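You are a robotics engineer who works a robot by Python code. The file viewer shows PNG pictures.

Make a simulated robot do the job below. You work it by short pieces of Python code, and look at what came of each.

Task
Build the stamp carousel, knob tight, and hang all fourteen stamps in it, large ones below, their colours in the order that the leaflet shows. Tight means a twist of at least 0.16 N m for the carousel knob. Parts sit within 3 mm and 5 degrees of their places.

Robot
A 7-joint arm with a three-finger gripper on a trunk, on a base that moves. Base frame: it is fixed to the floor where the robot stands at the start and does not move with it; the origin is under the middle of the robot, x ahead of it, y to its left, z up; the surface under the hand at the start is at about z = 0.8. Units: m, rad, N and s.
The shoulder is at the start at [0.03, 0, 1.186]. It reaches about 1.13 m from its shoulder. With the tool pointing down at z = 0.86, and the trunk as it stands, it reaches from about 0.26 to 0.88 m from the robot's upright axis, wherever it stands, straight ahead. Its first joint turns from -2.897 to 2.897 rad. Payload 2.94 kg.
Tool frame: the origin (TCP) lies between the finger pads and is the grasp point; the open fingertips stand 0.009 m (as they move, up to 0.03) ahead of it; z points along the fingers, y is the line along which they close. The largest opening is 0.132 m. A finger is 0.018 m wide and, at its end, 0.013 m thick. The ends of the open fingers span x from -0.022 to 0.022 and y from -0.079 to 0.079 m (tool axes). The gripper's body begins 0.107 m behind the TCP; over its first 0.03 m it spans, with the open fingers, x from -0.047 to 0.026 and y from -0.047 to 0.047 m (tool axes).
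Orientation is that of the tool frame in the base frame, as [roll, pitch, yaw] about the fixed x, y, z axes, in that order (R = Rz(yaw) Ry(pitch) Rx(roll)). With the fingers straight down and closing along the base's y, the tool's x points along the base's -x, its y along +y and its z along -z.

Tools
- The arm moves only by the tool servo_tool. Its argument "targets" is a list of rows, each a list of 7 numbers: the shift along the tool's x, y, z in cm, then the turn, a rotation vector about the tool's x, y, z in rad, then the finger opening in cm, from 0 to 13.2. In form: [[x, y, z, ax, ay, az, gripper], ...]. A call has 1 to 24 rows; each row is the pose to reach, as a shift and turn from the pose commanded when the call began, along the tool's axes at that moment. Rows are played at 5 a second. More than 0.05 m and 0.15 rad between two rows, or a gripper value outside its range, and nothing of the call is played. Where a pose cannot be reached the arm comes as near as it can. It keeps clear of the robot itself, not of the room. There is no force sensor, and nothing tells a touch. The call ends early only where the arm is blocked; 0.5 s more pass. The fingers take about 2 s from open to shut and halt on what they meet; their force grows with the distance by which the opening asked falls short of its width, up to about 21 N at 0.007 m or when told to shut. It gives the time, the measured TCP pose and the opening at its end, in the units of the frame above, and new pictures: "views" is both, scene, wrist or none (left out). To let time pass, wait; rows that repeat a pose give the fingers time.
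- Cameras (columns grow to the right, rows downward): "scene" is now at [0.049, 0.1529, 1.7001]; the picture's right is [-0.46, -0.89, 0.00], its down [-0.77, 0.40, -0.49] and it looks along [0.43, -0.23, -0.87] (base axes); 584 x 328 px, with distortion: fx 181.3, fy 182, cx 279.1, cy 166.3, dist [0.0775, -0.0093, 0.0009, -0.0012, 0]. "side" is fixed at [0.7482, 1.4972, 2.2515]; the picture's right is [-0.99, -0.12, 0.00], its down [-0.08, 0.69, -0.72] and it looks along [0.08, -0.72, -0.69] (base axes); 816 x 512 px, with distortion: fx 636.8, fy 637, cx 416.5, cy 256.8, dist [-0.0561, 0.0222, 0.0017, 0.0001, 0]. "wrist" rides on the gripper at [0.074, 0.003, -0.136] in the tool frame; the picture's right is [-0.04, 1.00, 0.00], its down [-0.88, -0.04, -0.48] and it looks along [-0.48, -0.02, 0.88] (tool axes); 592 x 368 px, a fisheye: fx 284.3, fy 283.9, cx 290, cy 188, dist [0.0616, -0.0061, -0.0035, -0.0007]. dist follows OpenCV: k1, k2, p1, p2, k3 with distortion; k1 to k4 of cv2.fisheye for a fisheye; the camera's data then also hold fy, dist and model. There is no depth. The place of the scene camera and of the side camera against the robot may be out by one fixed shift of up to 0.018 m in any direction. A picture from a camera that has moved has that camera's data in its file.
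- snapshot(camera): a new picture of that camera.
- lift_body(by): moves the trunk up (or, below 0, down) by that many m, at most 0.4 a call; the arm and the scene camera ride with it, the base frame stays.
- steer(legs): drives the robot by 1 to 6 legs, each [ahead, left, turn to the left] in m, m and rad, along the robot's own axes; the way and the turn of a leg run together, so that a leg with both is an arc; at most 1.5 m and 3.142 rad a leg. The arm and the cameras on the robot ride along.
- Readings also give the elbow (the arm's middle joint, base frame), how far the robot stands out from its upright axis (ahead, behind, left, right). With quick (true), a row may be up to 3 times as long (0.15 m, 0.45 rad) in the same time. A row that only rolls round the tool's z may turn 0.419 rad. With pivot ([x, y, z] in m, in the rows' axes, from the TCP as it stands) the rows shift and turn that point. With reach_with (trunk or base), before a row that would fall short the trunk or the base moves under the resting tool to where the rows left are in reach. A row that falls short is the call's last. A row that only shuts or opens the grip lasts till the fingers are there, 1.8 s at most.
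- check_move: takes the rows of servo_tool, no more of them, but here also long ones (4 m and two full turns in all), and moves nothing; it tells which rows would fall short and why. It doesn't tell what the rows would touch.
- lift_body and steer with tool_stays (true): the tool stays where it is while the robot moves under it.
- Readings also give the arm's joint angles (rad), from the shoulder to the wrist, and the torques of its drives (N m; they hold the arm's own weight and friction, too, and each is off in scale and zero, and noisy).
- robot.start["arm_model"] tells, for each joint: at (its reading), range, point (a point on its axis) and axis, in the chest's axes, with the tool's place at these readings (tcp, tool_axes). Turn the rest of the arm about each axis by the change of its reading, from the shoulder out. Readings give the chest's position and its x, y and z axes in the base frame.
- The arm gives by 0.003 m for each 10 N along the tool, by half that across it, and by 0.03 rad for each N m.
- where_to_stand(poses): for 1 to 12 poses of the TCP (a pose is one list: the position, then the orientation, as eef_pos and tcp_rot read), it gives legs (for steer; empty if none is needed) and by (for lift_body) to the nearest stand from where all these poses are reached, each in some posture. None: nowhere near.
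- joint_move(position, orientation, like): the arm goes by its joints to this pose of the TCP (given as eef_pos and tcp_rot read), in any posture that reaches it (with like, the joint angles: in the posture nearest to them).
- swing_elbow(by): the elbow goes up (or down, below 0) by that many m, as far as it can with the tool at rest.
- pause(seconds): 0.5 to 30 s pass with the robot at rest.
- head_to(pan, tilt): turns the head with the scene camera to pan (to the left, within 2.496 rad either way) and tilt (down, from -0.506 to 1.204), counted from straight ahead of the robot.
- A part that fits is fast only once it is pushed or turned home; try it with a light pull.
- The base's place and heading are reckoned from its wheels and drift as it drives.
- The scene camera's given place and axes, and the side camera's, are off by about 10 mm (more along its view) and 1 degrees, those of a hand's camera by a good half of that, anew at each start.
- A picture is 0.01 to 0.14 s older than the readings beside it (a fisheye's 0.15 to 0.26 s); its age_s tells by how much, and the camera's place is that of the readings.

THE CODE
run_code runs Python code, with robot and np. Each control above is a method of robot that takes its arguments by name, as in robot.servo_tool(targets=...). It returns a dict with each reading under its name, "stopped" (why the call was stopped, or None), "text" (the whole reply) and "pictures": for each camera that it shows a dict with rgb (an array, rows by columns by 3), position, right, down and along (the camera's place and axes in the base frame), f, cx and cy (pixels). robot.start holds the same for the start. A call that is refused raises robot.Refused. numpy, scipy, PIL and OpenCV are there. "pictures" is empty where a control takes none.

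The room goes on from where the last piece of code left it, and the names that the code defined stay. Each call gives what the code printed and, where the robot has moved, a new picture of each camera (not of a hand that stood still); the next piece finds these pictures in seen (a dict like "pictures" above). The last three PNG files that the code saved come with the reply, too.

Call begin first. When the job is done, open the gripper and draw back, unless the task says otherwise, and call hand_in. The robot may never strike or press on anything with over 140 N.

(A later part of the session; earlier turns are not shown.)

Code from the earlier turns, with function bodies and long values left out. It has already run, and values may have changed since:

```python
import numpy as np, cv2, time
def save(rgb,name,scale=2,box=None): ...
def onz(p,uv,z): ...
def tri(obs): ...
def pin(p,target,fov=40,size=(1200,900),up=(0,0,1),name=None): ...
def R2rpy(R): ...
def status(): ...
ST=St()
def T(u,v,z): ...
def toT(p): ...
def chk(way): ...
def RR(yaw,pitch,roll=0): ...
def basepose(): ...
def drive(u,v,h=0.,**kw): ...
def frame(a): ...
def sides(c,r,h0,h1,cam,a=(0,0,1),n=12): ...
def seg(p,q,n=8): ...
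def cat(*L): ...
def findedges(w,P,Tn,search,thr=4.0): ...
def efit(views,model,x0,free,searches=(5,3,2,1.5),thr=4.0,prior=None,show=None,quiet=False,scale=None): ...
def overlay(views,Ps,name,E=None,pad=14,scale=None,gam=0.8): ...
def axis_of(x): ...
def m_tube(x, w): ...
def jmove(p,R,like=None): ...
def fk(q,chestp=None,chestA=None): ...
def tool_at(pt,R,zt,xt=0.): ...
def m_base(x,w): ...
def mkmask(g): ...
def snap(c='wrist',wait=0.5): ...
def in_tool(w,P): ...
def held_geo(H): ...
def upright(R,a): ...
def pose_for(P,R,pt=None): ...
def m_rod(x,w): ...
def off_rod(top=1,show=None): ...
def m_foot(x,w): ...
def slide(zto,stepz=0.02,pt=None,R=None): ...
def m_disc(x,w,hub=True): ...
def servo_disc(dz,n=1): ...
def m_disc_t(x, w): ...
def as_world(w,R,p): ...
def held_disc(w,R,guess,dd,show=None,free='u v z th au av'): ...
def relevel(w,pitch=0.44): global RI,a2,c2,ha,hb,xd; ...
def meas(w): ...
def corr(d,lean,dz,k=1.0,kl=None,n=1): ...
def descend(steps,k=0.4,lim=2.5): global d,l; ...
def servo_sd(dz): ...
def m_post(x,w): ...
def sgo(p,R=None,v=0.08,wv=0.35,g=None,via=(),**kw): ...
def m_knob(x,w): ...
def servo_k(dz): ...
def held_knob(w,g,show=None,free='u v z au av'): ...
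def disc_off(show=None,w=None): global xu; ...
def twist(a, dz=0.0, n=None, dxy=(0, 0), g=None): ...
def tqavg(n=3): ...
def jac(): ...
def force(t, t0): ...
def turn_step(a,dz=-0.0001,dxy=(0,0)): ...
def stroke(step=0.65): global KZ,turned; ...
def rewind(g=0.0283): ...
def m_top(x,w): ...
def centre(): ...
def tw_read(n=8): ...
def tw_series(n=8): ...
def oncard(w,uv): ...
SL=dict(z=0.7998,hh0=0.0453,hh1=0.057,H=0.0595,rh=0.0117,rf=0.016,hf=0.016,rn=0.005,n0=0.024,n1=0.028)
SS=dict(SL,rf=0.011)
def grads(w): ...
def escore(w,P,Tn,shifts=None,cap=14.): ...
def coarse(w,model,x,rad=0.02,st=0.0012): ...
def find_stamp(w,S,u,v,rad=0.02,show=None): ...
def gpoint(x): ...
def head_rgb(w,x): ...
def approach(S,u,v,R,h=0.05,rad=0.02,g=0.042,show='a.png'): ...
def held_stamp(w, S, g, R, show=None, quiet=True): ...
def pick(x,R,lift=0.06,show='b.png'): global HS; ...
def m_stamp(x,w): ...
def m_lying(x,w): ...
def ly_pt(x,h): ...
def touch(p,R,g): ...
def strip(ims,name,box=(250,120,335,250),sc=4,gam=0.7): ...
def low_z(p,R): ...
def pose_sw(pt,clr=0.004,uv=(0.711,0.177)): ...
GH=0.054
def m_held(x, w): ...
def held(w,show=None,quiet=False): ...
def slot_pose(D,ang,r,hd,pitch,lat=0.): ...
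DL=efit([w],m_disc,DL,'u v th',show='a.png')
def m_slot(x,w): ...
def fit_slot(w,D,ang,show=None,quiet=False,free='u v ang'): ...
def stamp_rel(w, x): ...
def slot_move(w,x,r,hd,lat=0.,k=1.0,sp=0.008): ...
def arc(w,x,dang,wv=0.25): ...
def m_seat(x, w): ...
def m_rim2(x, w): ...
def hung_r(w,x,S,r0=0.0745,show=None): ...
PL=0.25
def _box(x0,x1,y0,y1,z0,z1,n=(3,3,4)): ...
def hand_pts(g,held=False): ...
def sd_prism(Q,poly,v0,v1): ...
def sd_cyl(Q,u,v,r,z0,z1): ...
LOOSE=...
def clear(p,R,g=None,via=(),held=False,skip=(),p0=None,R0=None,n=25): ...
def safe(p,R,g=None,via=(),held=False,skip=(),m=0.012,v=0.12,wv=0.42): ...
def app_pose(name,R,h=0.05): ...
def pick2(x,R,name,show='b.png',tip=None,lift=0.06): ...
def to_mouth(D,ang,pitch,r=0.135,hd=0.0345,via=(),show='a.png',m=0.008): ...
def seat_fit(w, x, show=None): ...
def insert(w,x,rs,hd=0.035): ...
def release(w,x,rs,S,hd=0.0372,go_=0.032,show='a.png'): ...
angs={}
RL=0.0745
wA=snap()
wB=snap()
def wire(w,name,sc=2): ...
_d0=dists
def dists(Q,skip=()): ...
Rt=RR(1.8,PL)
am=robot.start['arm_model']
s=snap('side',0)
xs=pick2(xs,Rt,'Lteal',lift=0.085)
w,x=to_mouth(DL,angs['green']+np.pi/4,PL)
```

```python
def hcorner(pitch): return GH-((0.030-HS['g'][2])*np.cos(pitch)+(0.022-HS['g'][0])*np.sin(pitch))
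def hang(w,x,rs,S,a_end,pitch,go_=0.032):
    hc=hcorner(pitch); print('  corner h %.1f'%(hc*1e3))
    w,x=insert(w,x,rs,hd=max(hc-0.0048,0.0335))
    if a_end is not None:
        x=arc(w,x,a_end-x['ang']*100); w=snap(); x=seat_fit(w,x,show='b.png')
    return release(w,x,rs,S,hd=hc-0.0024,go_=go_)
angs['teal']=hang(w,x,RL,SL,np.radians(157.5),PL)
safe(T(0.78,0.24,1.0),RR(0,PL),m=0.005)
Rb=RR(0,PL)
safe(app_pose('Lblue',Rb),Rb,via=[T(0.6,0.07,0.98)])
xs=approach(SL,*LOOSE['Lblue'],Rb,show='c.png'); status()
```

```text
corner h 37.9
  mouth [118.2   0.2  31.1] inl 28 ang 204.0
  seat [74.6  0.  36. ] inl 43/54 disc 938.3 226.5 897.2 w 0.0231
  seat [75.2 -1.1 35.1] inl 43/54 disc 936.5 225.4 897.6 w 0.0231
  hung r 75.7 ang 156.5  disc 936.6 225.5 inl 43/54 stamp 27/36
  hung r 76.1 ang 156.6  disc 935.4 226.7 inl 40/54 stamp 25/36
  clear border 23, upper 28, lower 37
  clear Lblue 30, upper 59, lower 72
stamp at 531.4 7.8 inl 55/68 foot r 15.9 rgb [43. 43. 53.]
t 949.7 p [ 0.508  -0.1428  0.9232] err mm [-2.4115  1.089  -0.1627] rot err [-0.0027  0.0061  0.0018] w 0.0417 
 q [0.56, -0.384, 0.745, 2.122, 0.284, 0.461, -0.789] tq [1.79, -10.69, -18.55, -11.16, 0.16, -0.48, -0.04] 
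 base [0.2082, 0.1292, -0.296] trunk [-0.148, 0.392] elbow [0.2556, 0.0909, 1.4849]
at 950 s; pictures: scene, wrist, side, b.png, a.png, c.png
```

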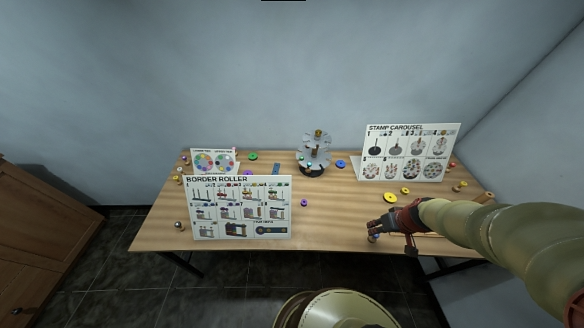

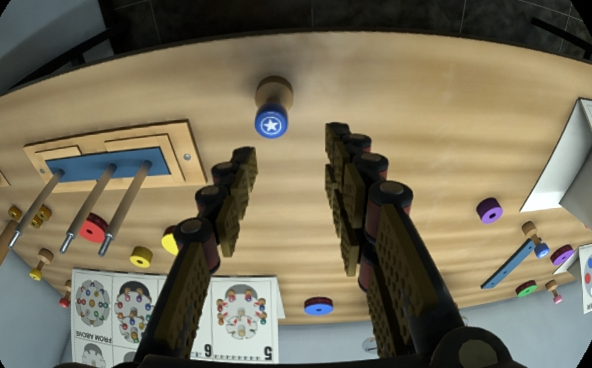

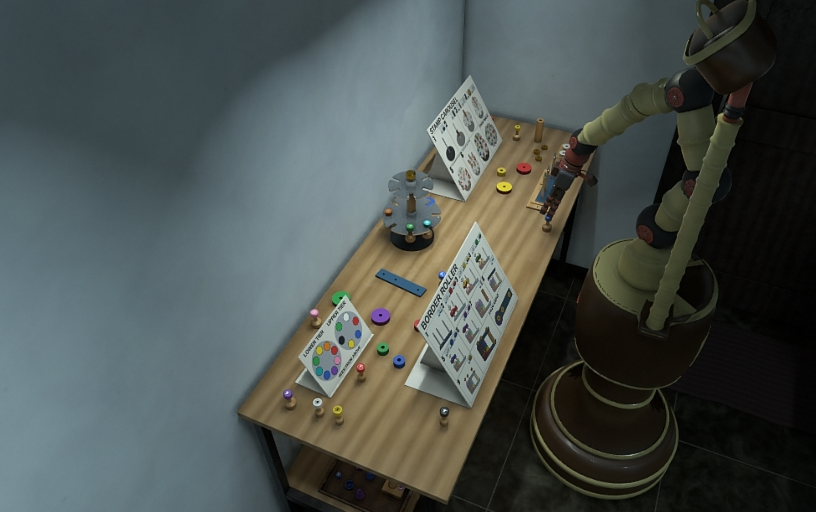

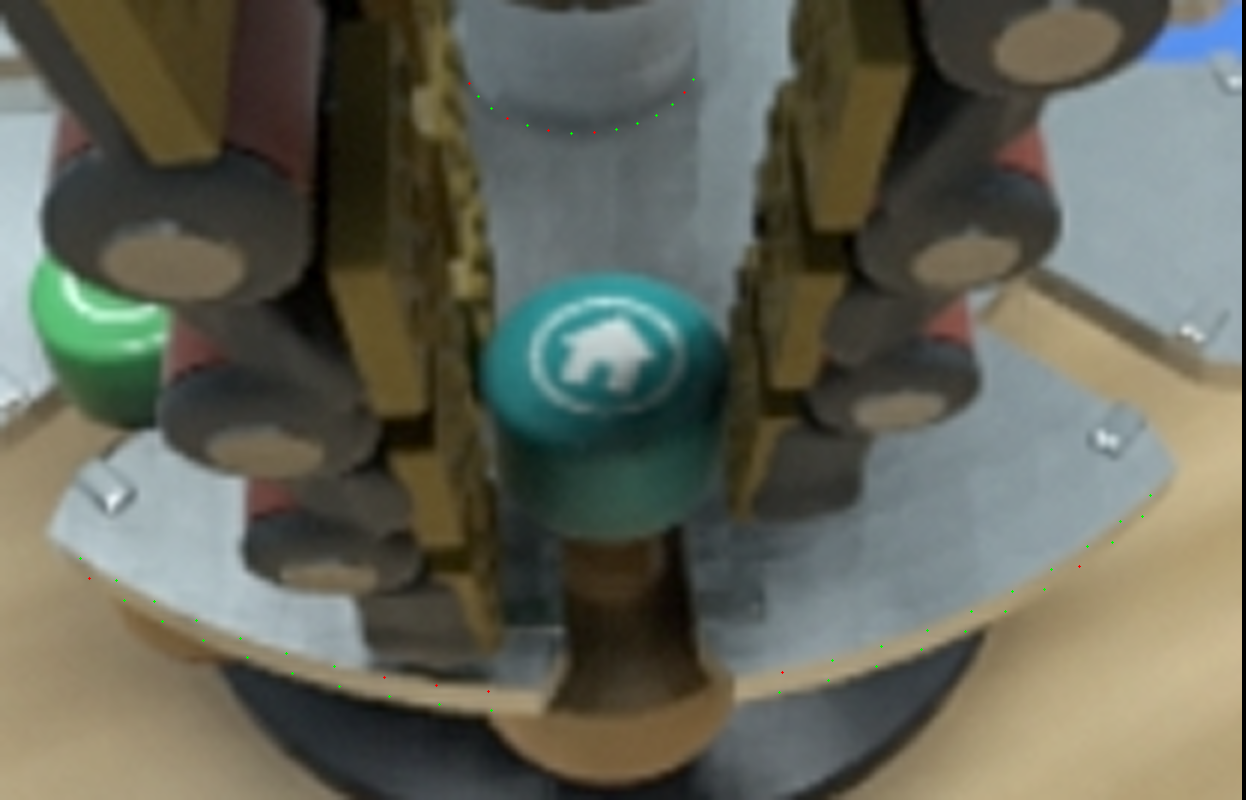

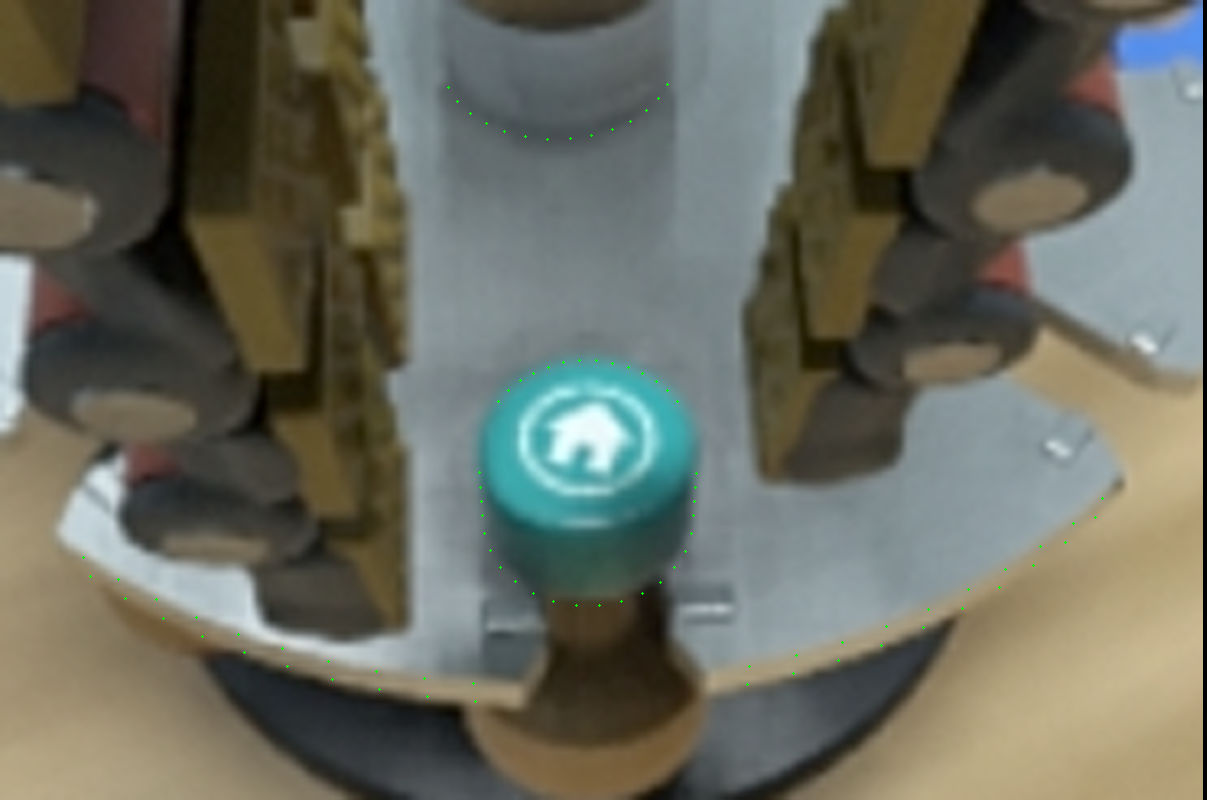

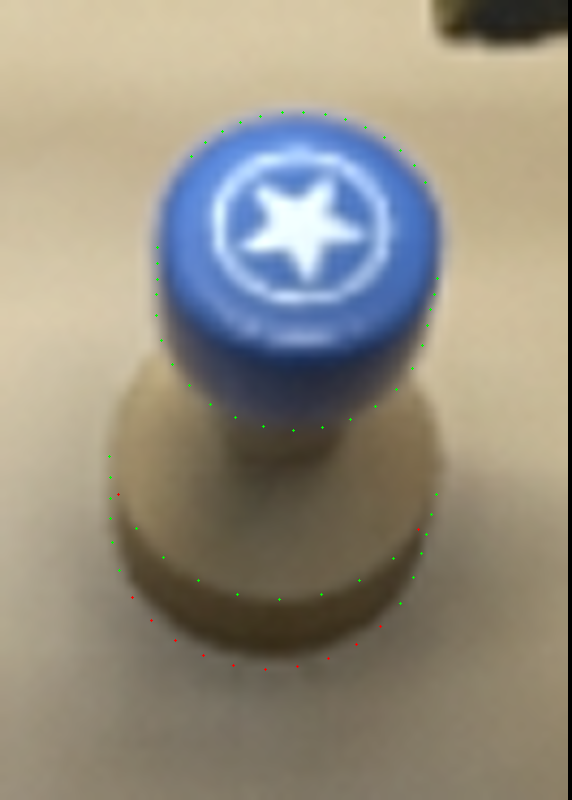

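```python
RL=0.0740
xs=pick2(xs,Rb,'Lblue',lift=0.05)
safe(T(0.74,0.13,0.94),RR(0.38,PL),held=True)
w,x=to_mouth(DL,angs['teal']+np.pi/4,PL)
```

```text
clear table 39, jig 77, spacer 264
  to go [  0.4  -1.9 -18.8] inl 51/68
  to go [ 0.4  0.4 -0.7] inl 49/68
  width 0.0236 0.0236 g before [-0.2  0.4 21.3] fit [-1.9 -0.  23.6] lean 0.004 -0.002 inl 41
  g [-1.1  0.  21.8]
  clear table 52, jig 86, lower 92
  clear lower 15, upper 52, table 62
u=937.6(1.2) v=225.9(0.5) z=895.7(0.9) ang=35.3(0.0) | inl 34/34 med 0.15
  rel [137.1  -1.4  32.4] ang 202.5
at 964 s; pictures: scene, wrist, side, b.png, a.png
```

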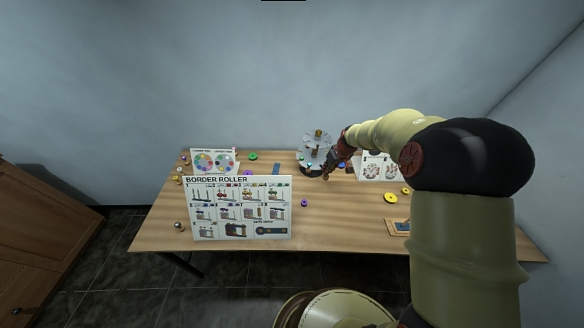

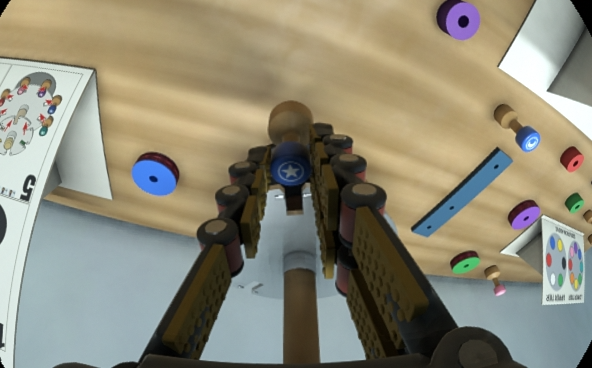

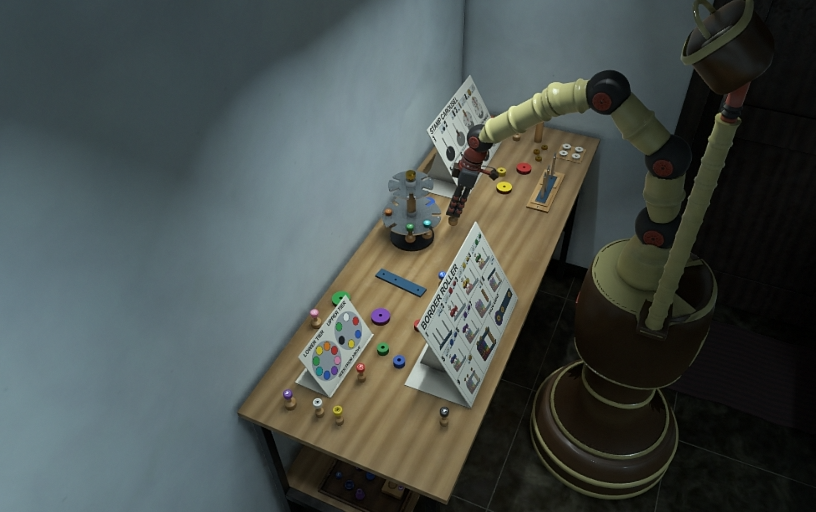

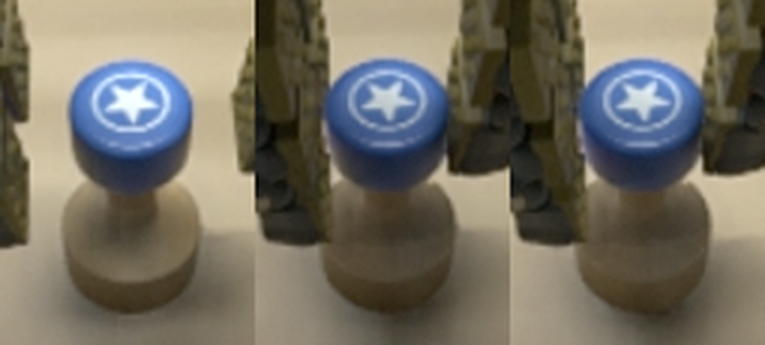

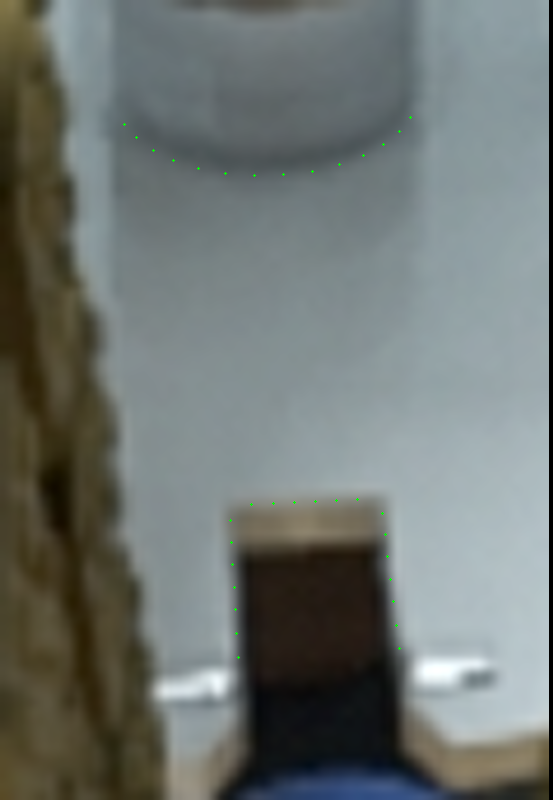

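```python
angs['blue']=hang(w,x,RL,SL,np.radians(135),PL)
safe(T(0.80,0.26,1.0),RR(0,PL),m=0.005)
safe(T(0.76,0.2,1.16),RR(0,PL))
def wts(L):
    r=robot.where_to_stand(poses=[[float(k) for k in list(p)+list(R2rpy(R))] for p,R in L]); print(r['text'])
for nm in ('Lpurple','Lpink','Sred','Syellow','Swhite','Sblack'):
    for hd_ in (0,0.5,-0.5,1.0,-1.0,np.pi/2,-np.pi/2):
        R_=RR(hd_,PL if nm[0]=='L' else 0); print(nm,round(hd_,2),[(k,round(d*1e3)) for k,d in clear(app_pose(nm,R_,0),R_,g=0.04,p0=app_pose(nm,R_,0.1),R0=R_,skip=[nm,'table'],n=6)[:2]],end=' | ')
    print()
```

```text
corner h 40.3
  mouth [116.   -0.7  36.3] inl 30 ang 202.4
  seat [75.8  1.  35.6] inl 37/54 disc 937.3 225.7 897.1 w 0.0236
  seat [75.8  0.4 36.3] inl 47/54 disc 937.1 226.5 897.2 w 0.0236
  seat [74.6  1.3 37.6] inl 41/54 disc 938.0 227.5 898.3 w 0.0236
  hung r 76.1 ang 135.9  disc 938.1 227.4 inl 48/54 stamp 17/36
  hung r 76.1 ang 136.0  disc 936.5 226.7 inl 45/54 stamp 18/36
  clear border 28, upper 30, lower 37
  clear upper 48, lower 64, border 77
Lpurple 0 [('card', 26), ('Swhite', 48)] | Lpurple 0.5 [('card', 15), ('Swhite', 36)] | Lpurple -0.5 [('card', 28), ('Swhite', 40)] | Lpurple 1.0 [('card', 16), ('Swhite', 20)] | Lpurple -1.0 [('Swhite', 26), ('card', 38)] | Lpurple 1.57 [('card', 15), ('Swhite', 27)] | Lpurple -1.57 [('Swhite', 28), ('card', 43)] | 
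Lpink 0 [('card', 25), ('wall', 33)] | Lpink 0.5 [('card', 13), ('wall', 30)] | Lpink -0.5 [('card', 16), ('wall', 19)] | Lpink 1.0 [('card', 9), ('wall', 19)] | Lpink -1.0 [('wall', 13), ('card', 15)] | Lpink 1.57 [('wall', 5), ('card', 16)] | Lpink -1.57 [('wall', 5), ('card', 17)] | 
Sred 0 [('border', 27), ('card', 41)] | Sred 0.5 [('border', 29), ('card', 38)] | Sred -0.5 [('card', 29), ('border', 64)] | Sred 1.0 [('card', 30), ('border', 58)] | Sred -1.0 [('card', 24), ('border', 87)] | Sred 1.57 [('card', 30), ('border', 90)] | Sred -1.57 [('card', 30), ('border', 90)] | 
Syellow 0 [('Swhite', 26), ('card', 65)] | Syellow 0.5 [('Swhite', 27), ('card', 57)] | Syellow -0.5 [('Swhite', 13), ('card', 78)] | Syellow 1.0 [('Swhite', 11), ('card', 57)] | Syellow -1.0 [('Swhite', 2), ('card', 66)] | Syellow 1.57 [('Swhite', 8), ('card', 61)] | Syellow -1.57 [('Swhite', 7), ('card', 53)] | 
Swhite 0 [('card', 26), ('Syellow', 28)] | Swhite 0.5 [('Syellow', 15), ('card', 26)] | Swhite -0.5 [('Syellow', 25), ('Lpurple', 32)] | Swhite 1.0 [('Syellow', 2), ('card', 28)] | Swhite -1.0 [('Syellow', 9), ('Lpurple', 22)] | Swhite 1.57 [('Syellow', 7), ('Lpurple', 27)] | Swhite -1.57 [('Syellow', 8), ('Lpurple', 28)] | 
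Sblack 0 [('border', 39), ('Syellow', 220)] | Sblack 0.5 [('border', 39), ('Sred', 223)] | Sblack -0.5 [('border', 43), ('Syellow', 208)] | Sblack 1.0 [('border', 49), ('Sred', 214)] | Sblack -1.0 [('border', 55), ('Syellow', 208)] | Sblack 1.57 [('border', 53), ('Syellow', 210)] | Sblack -1.57 [('border', 50), ('Syellow', 207)] |
at 984 s; pictures: scene, wrist, side, b.png, a.png
```

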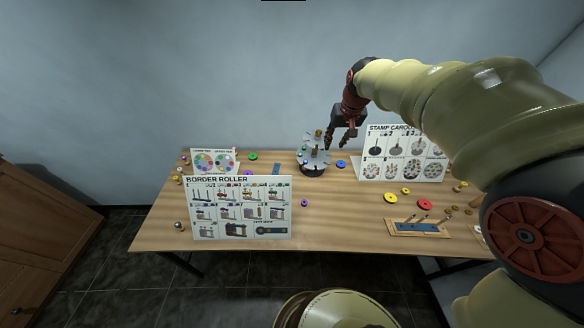

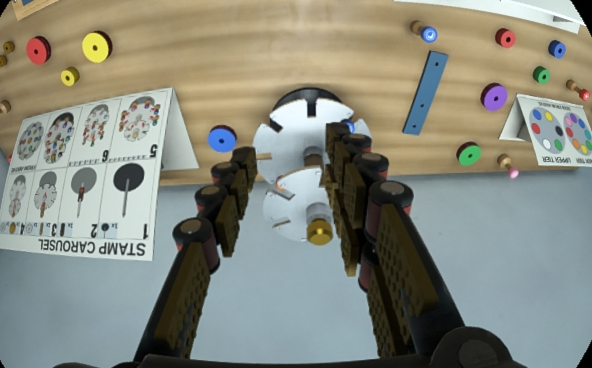

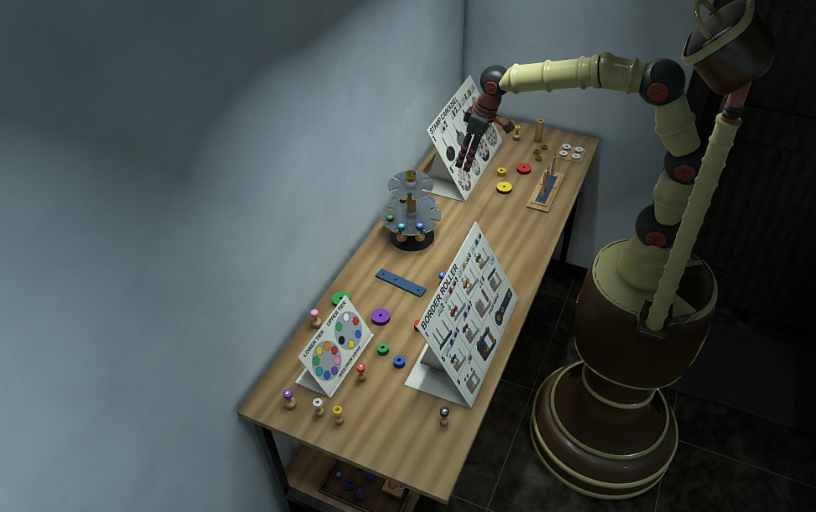

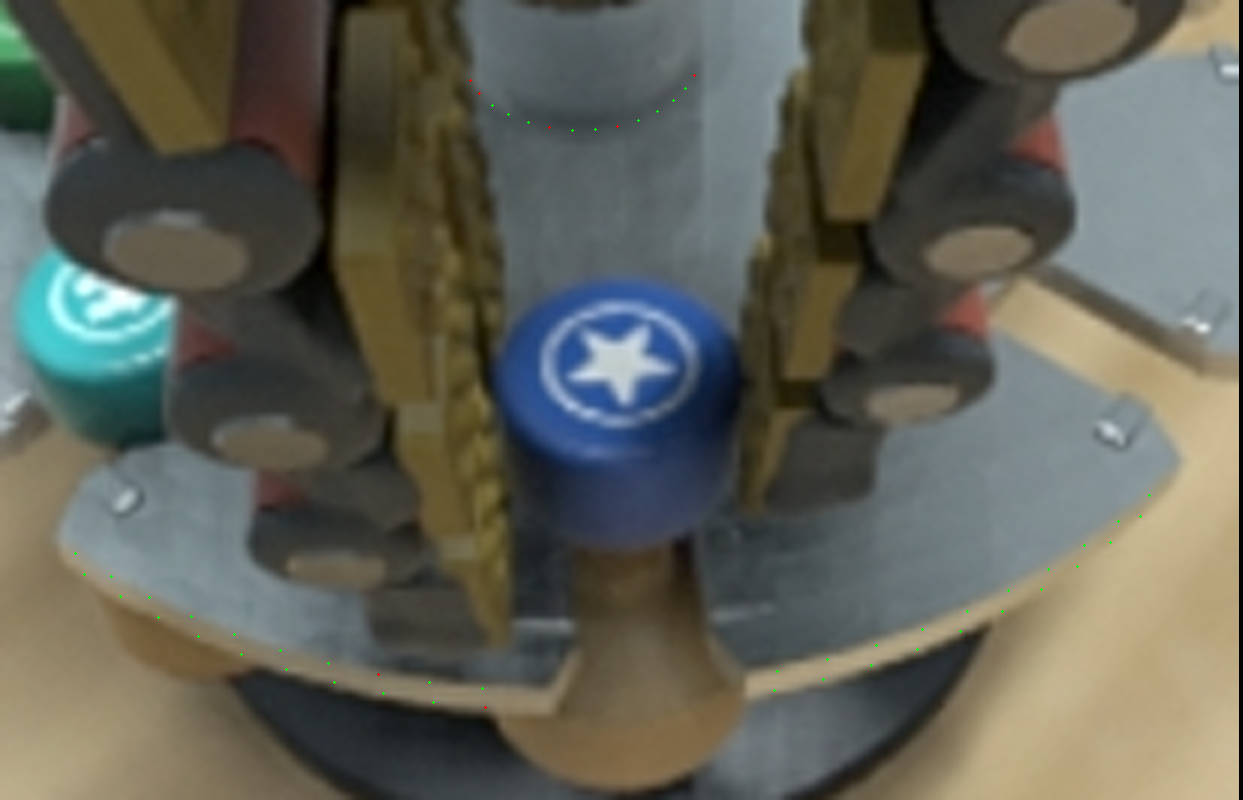

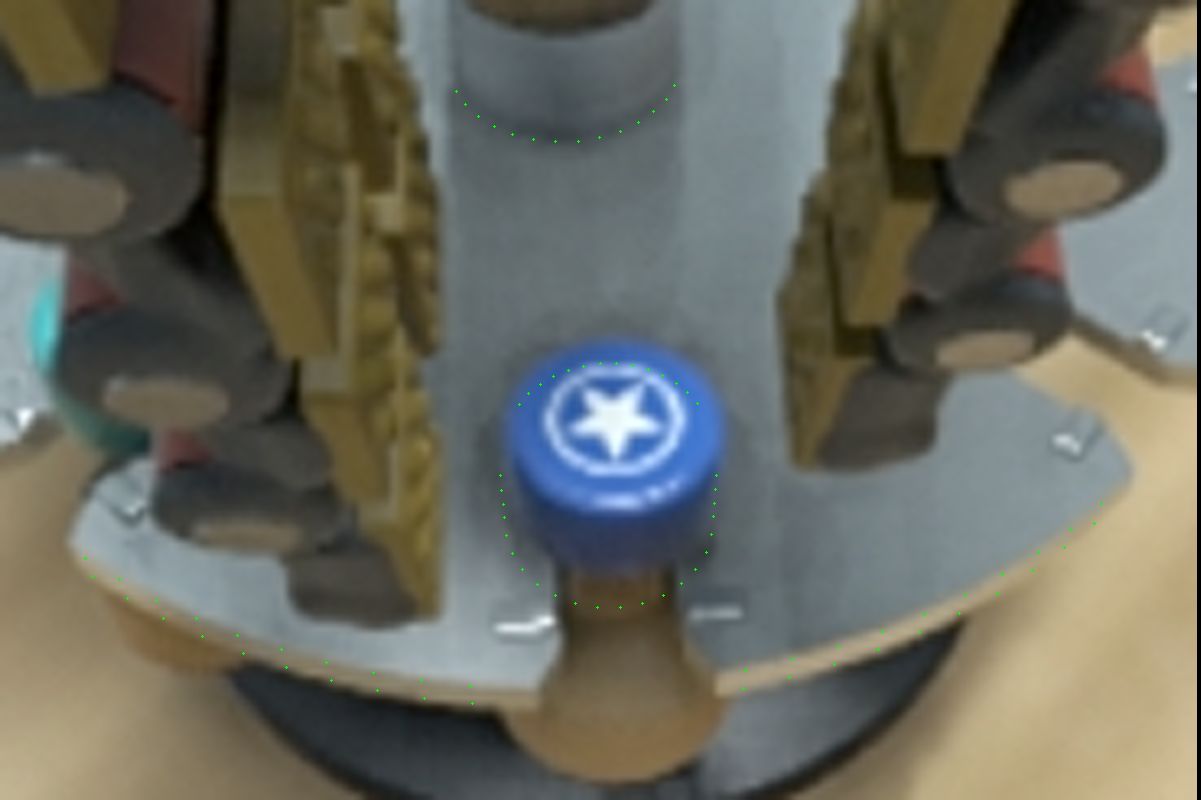

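```python
def hung_r(w,x,S,r0=0.0745,show=None):
    xd=efit([w],m_rim2,x,'u v',searches=(2.5,2,1.5),quiet=True)
    t=xd['ang']*100; best=None
    for dr in (0,-0.0015,0.0015,-0.003,0.003):
        s=dict(S,u=xd['u']+(r0+dr)*np.cos(t),v=xd['v']+(r0+dr)*np.sin(t),z=xd['z']-S['hh0'],foot=0)
        s=efit([w],m_stamp,s,'u v',searches=(2,1.5,1.5),quiet=True)
        if best is None or s['_n']>best['_n']: best=s
    s=best; d=np.array([s['u']-xd['u'],s['v']-xd['v']])
    if show: overlay([w],[np.vstack([m_stamp(s,w)[0],m_rim2(xd,w)[0]])],show)
    print('  hung r %.1f ang %.1f  disc %.1f %.1f inl %d/%d stamp %d/%d'%(np.linalg.norm(d)*1e3,np.degrees(np.arctan2(d[1],d[0]))%360,xd['u']*1e3,xd['v']*1e3,xd['_n'],xd['_N'],s['_n'],s['_N']))
    return xd,s
print(basepose())
drive(0.158,0.58,basepose()[2])
safe(T(0.84,0.78,1.14),RR(0,0.2)); wL=snap(); status()
save(wL['rgb'],'a.png',2)
pin(wL,T(0.905,0.77,0.88),fov=42,size=(1000,750),name='b.png');
```

```text
[0.1584 0.187  0.0165]
base [0.1558 0.5718 0.0195] tcp [0.7591 0.5835 1.1605]
  clear border 93, card 180, wall 217
t 989.3 p [1.0396 0.4837 1.1388] err mm [ 0.4809 -0.2746 -1.2   ] rot err [-0.0037 -0.003  -0.0046] w 0.0418 
 q [-0.319, 0.258, 0.335, 1.22, -0.075, 1.134, 0.365] tq [2.22, -26.8, -24.77, -15.9, -0.09, -0.55, -0.06] 
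 base [0.3239, 0.496, -0.293] trunk [-0.148, 0.392] elbow [0.5683, 0.492, 1.4606]
at 989 s; pictures: scene, wrist, side, a.png, b.png
```

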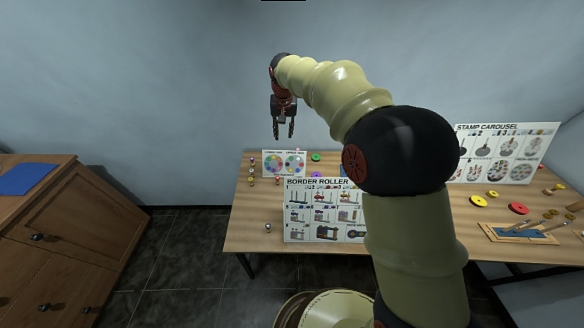

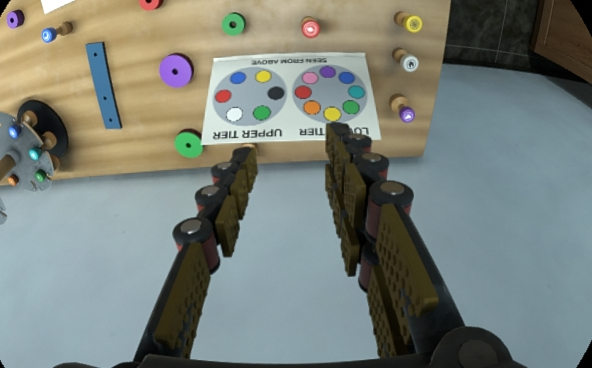

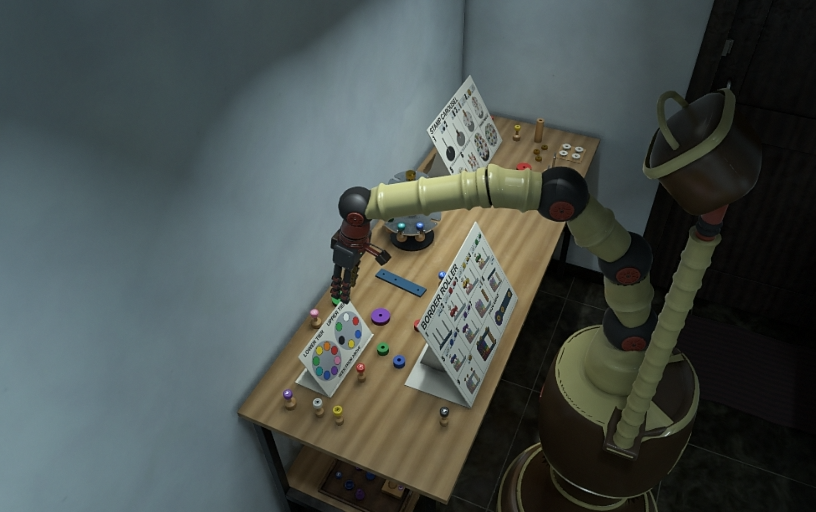

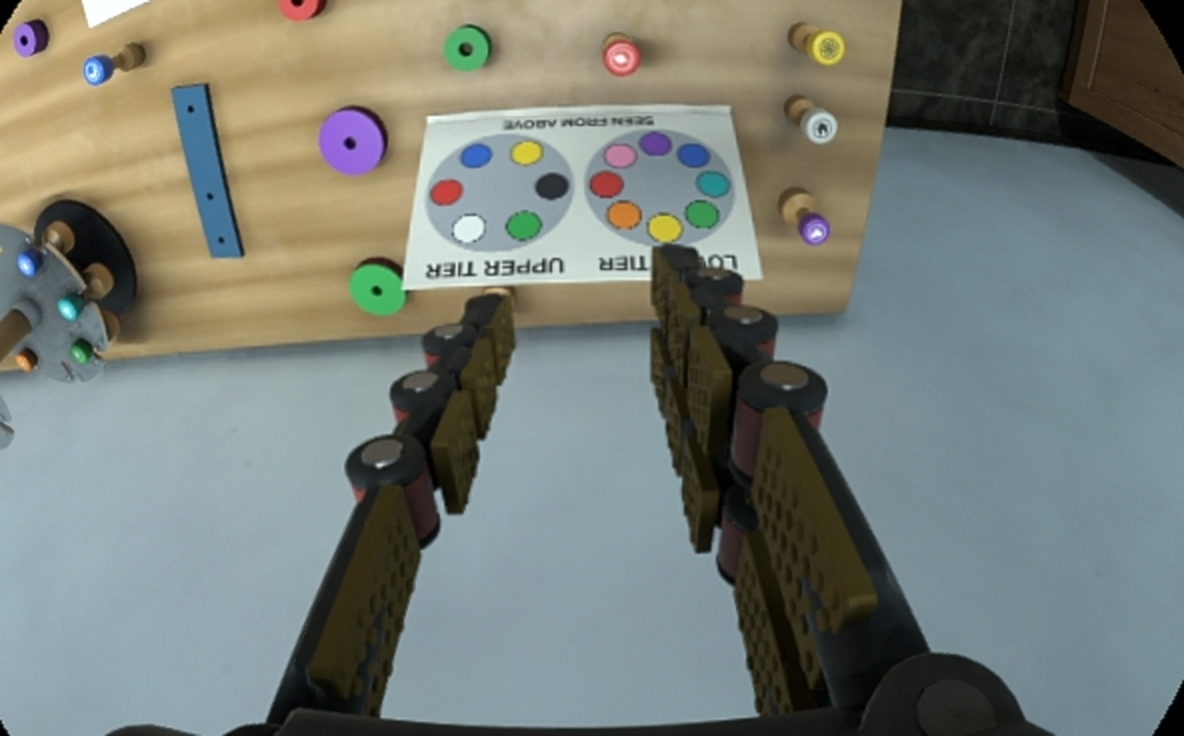

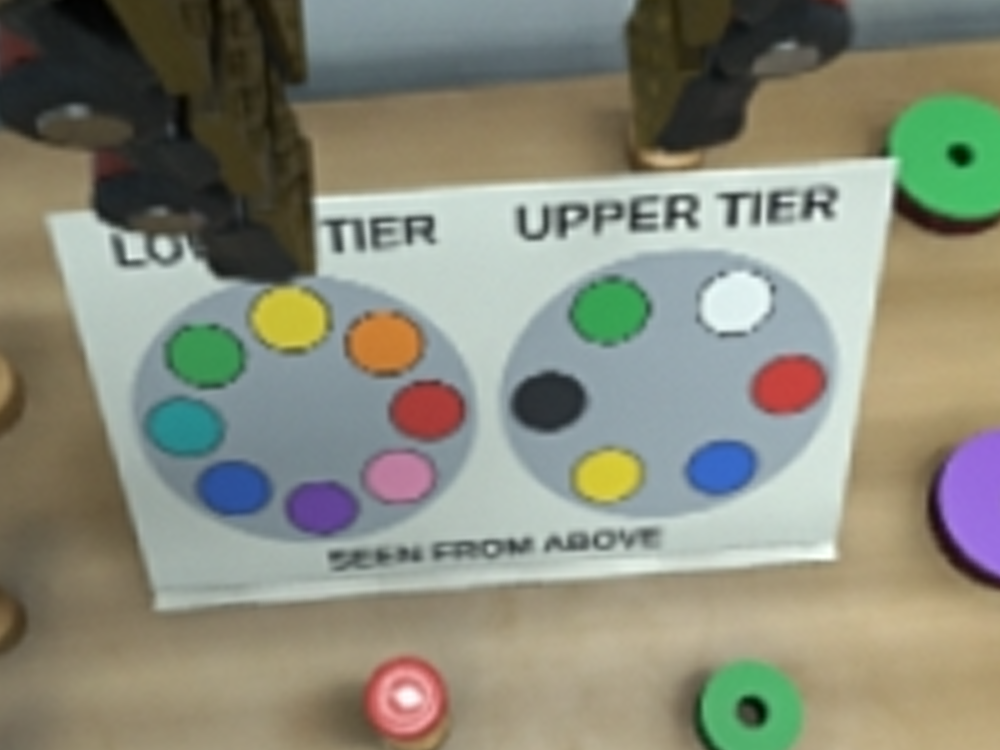

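```python
for nm in ('Lpurple','Sred','Syellow','Swhite','Sblue'):
    k=find_stamp(wL,SL if nm[0]=='L' else SS,*LOOSE[nm],rad=0.025); print(nm,LOOSE[nm],round(k['u'],4),round(k['v'],4),k['_n'],k['_N'])
    if k['_n']>40: LOOSE[nm]=(k['u'],k['v'])
print([toT(onz(wL,(a/2,b/2),0.8005)) for a,b in ((427,116),(729,106))])
print('wall',[toT(onz(wL,(a/2,b/2),0.7995)) for a,b in ((845,312),(560,325),(300,345))])
safe(T(0.93,0.86,1.07),RR(0,0.2)); wL2=snap(); save(wL2['rgb'],'a.png',2)
print(chk([(app_pose('Lpurple',RR(0,PL),0.05),RR(0,PL)),(app_pose('Lpurple',RR(0,PL),0),RR(0,PL)),(app_pose('Lpink',RR(0,PL),0.2),RR(0,PL)),(app_pose('Lpink',RR(0,PL),0),RR(0,PL))])['text'])
```

```text
Lpurple (0.946, 0.957) 0.9459 0.9602 65 68
Sred (0.816, 0.804) 0.8163 0.8074 49 68
Syellow (0.804, 0.946) 0.8024 0.9485 60 68
Swhite (0.863, 0.948) 0.8604 0.9507 63 68
Sblue (np.float64(0.7487891266590834), np.float64(0.4026972322727334)) 0.7502 0.3982 64 68
[array([0.8571, 0.6553, 0.8005]), array([0.8616, 0.8955, 0.8005])]
wall [array([1.066 , 1.0366, 0.7995]), array([1.0714, 0.7468, 0.7995]), array([1.079 , 0.4638, 0.7995])]
  clear card 87, wall 127, border 155
every row is in reach
every row is in reach
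at 991 s; pictures: scene, wrist, side, a.png
```

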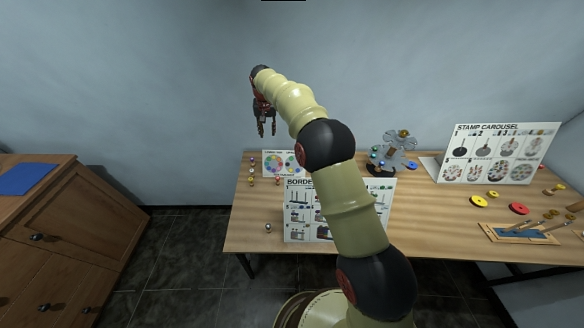

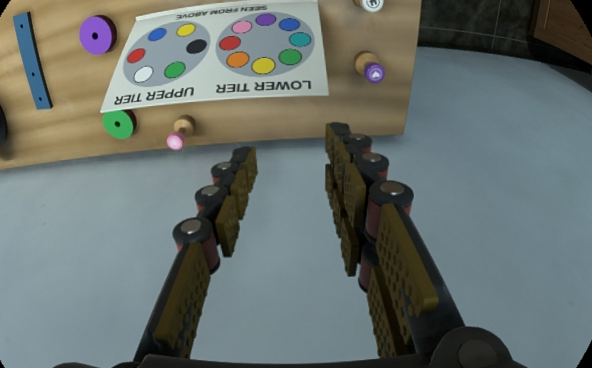

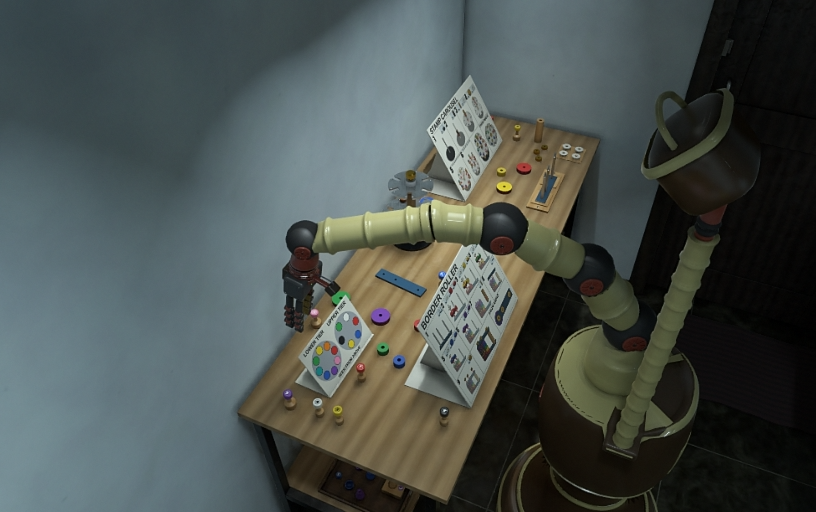

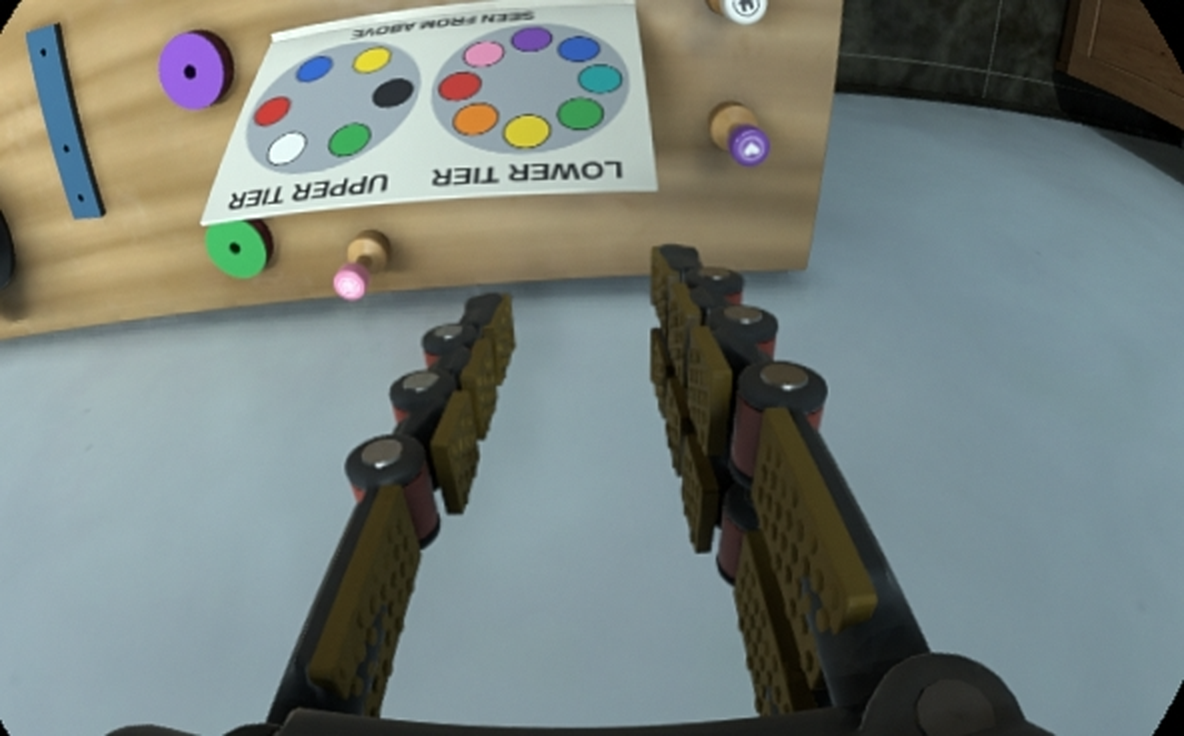

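```python
def tr(o):
    r=tri(o); return toT(r[0] if isinstance(r,tuple) else r)
print(tr([(wL,(403/2,289/2)),(wL2,(201/2,222/2))]),tr([(wL,(762/2,278/2)),(wL2,(657/2,189/2))]))
k=find_stamp(wL2,SL,*LOOSE['Lpink'],rad=0.025); print(k['u'],k['v'],k['_n']); LOOSE['Lpink']=(k['u'],k['v'])
_d1=dists
def dists(Q,skip=()):
    D=_d1(Q,tuple(skip)+('card','wall'))
    D['card']=sd_prism(Q,[(0.855,0.8),(0.953,0.958),(0.975,0.8)],0.648,0.898).min(); D['wall']=(1.072-Q[:,0]).min()
    return D
def arm_clear():
    e=toT(np.array(ST.r['elbow'])); wr=toT(ST.p-ST.R[:,2]*0.268); P=e+np.linspace(0,1,30)[:,None]*(wr-e)
    D=dists(P); k=min(D,key=D.get); print('  forearm clear',k,round((D[k]-0.055)*1e3),'elbow',e.round(3))
Rp=RR(-0.25,PL)
safe(T(0.94,0.96,1.04),Rp); safe(app_pose('Lpurple',Rp),Rp,v=0.08); arm_clear()
xs=approach(SL,*LOOSE['Lpurple'],Rp)
```

```text
[0.9366 0.6556 0.9357] [0.9401 0.8943 0.9371]
1.0268932585555948 0.693639835279528 48
  clear card 60, wall 95, Lpurple 144
  clear card 21, Lpurple 30, Swhite 65
  forearm clear border 137 elbow [0.524 0.768 1.287]
stamp at 944.3 958.0 inl 46/68 foot r 15.6 rgb [71. 54. 79.]
at 997 s; pictures: scene, wrist, side, a.png
```

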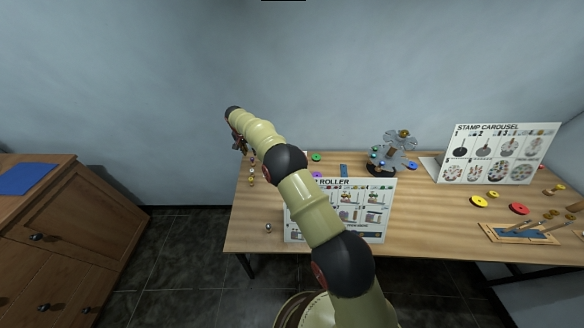

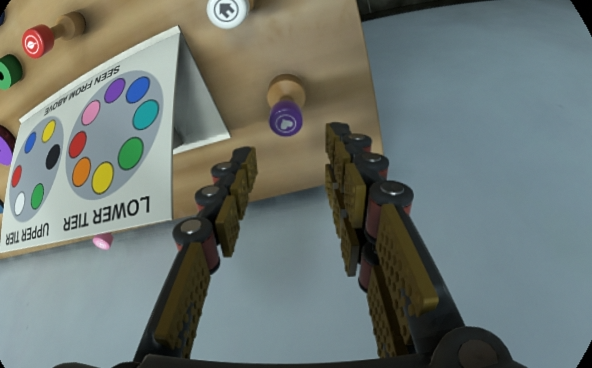

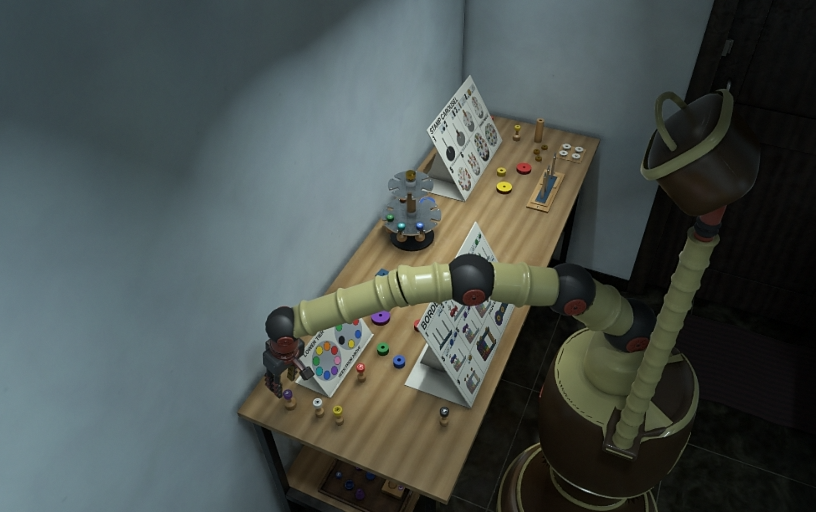

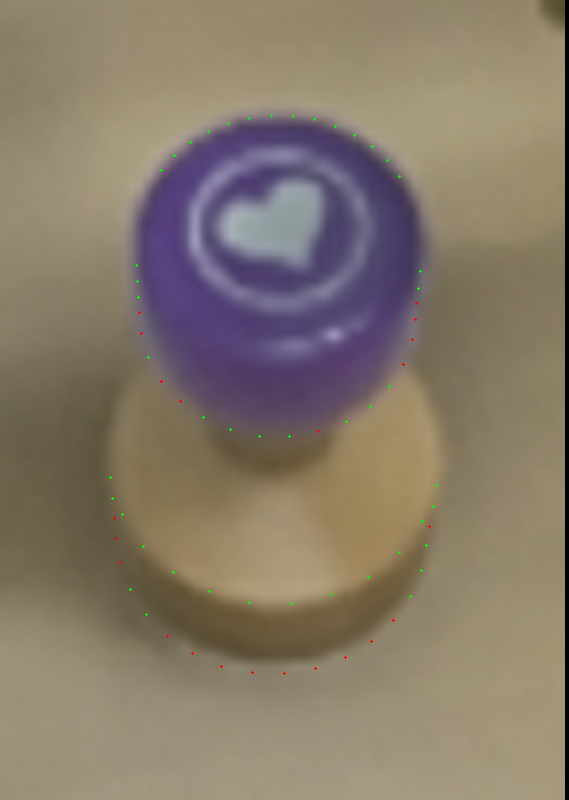

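```python
xs=pick2(xs,Rp,'Lpurple',lift=0.06); arm_clear()
safe(T(0.93,0.965,1.05),Rp,held=True,v=0.1)
safe(T(0.85,0.55,1.06),RR(0,PL),held=True)
safe(T(0.785,0.23,1.0),RR(0,PL),held=True,via=[T(0.80,0.33,1.06)]); arm_clear()
p,R=slot_pose(DL,angs['blue']+np.pi/4,0.15,0.0345,PL); safe(p,R,held=True); arm_clear()
w=snap()
c=coarse(w,m_slot,dict(DL,ang=(angs['blue']+np.pi/4)/100),0.015); print(type(c))
c=c[0] if isinstance(c,tuple) else c
x=efit([w],m_slot,c,'u v ang',searches=(4,3,2,1.5),show='a.png'); print(stamp_rel(w,x)*1e3)
```

```text
clear card 19, table 39, Swhite 50
  to go [  2.1   1.4 -17.5] inl 43/68
  to go [-3.   0.3 -3.1] inl 43/68
  to go [-1.1  1.1 -1.3] inl 41/68
  to go [-1.1 -0.   0.7] inl 43/68
  width 0.0237 0.0237 g before [ 0.9 -0.3 19.5] fit [-2.   0.1 22.9] lean 0.06 -0.012 inl 40
  g [-0.9  0.1 20.5]
  forearm clear wall 144 elbow [0.518 0.765 1.296]
  clear card 30, Swhite 50, table 63
  clear card 25, border 98, wall 107
  clear lower 38, upper 51, border 79
  forearm clear border 178 elbow [0.394 0.439 1.434]
  clear lower 30, upper 55, table 62
  forearm clear border 131 elbow [0.413 0.42  1.409]
<class 'tuple'>
u=937.8(0.2) v=224.2(0.3) ang=31.6(0.0) | inl 34/34 med 0.16
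[148.6796  -4.9128  34.8563]
at 1019 s; pictures: scene, wrist, side, b.png, a.png
```

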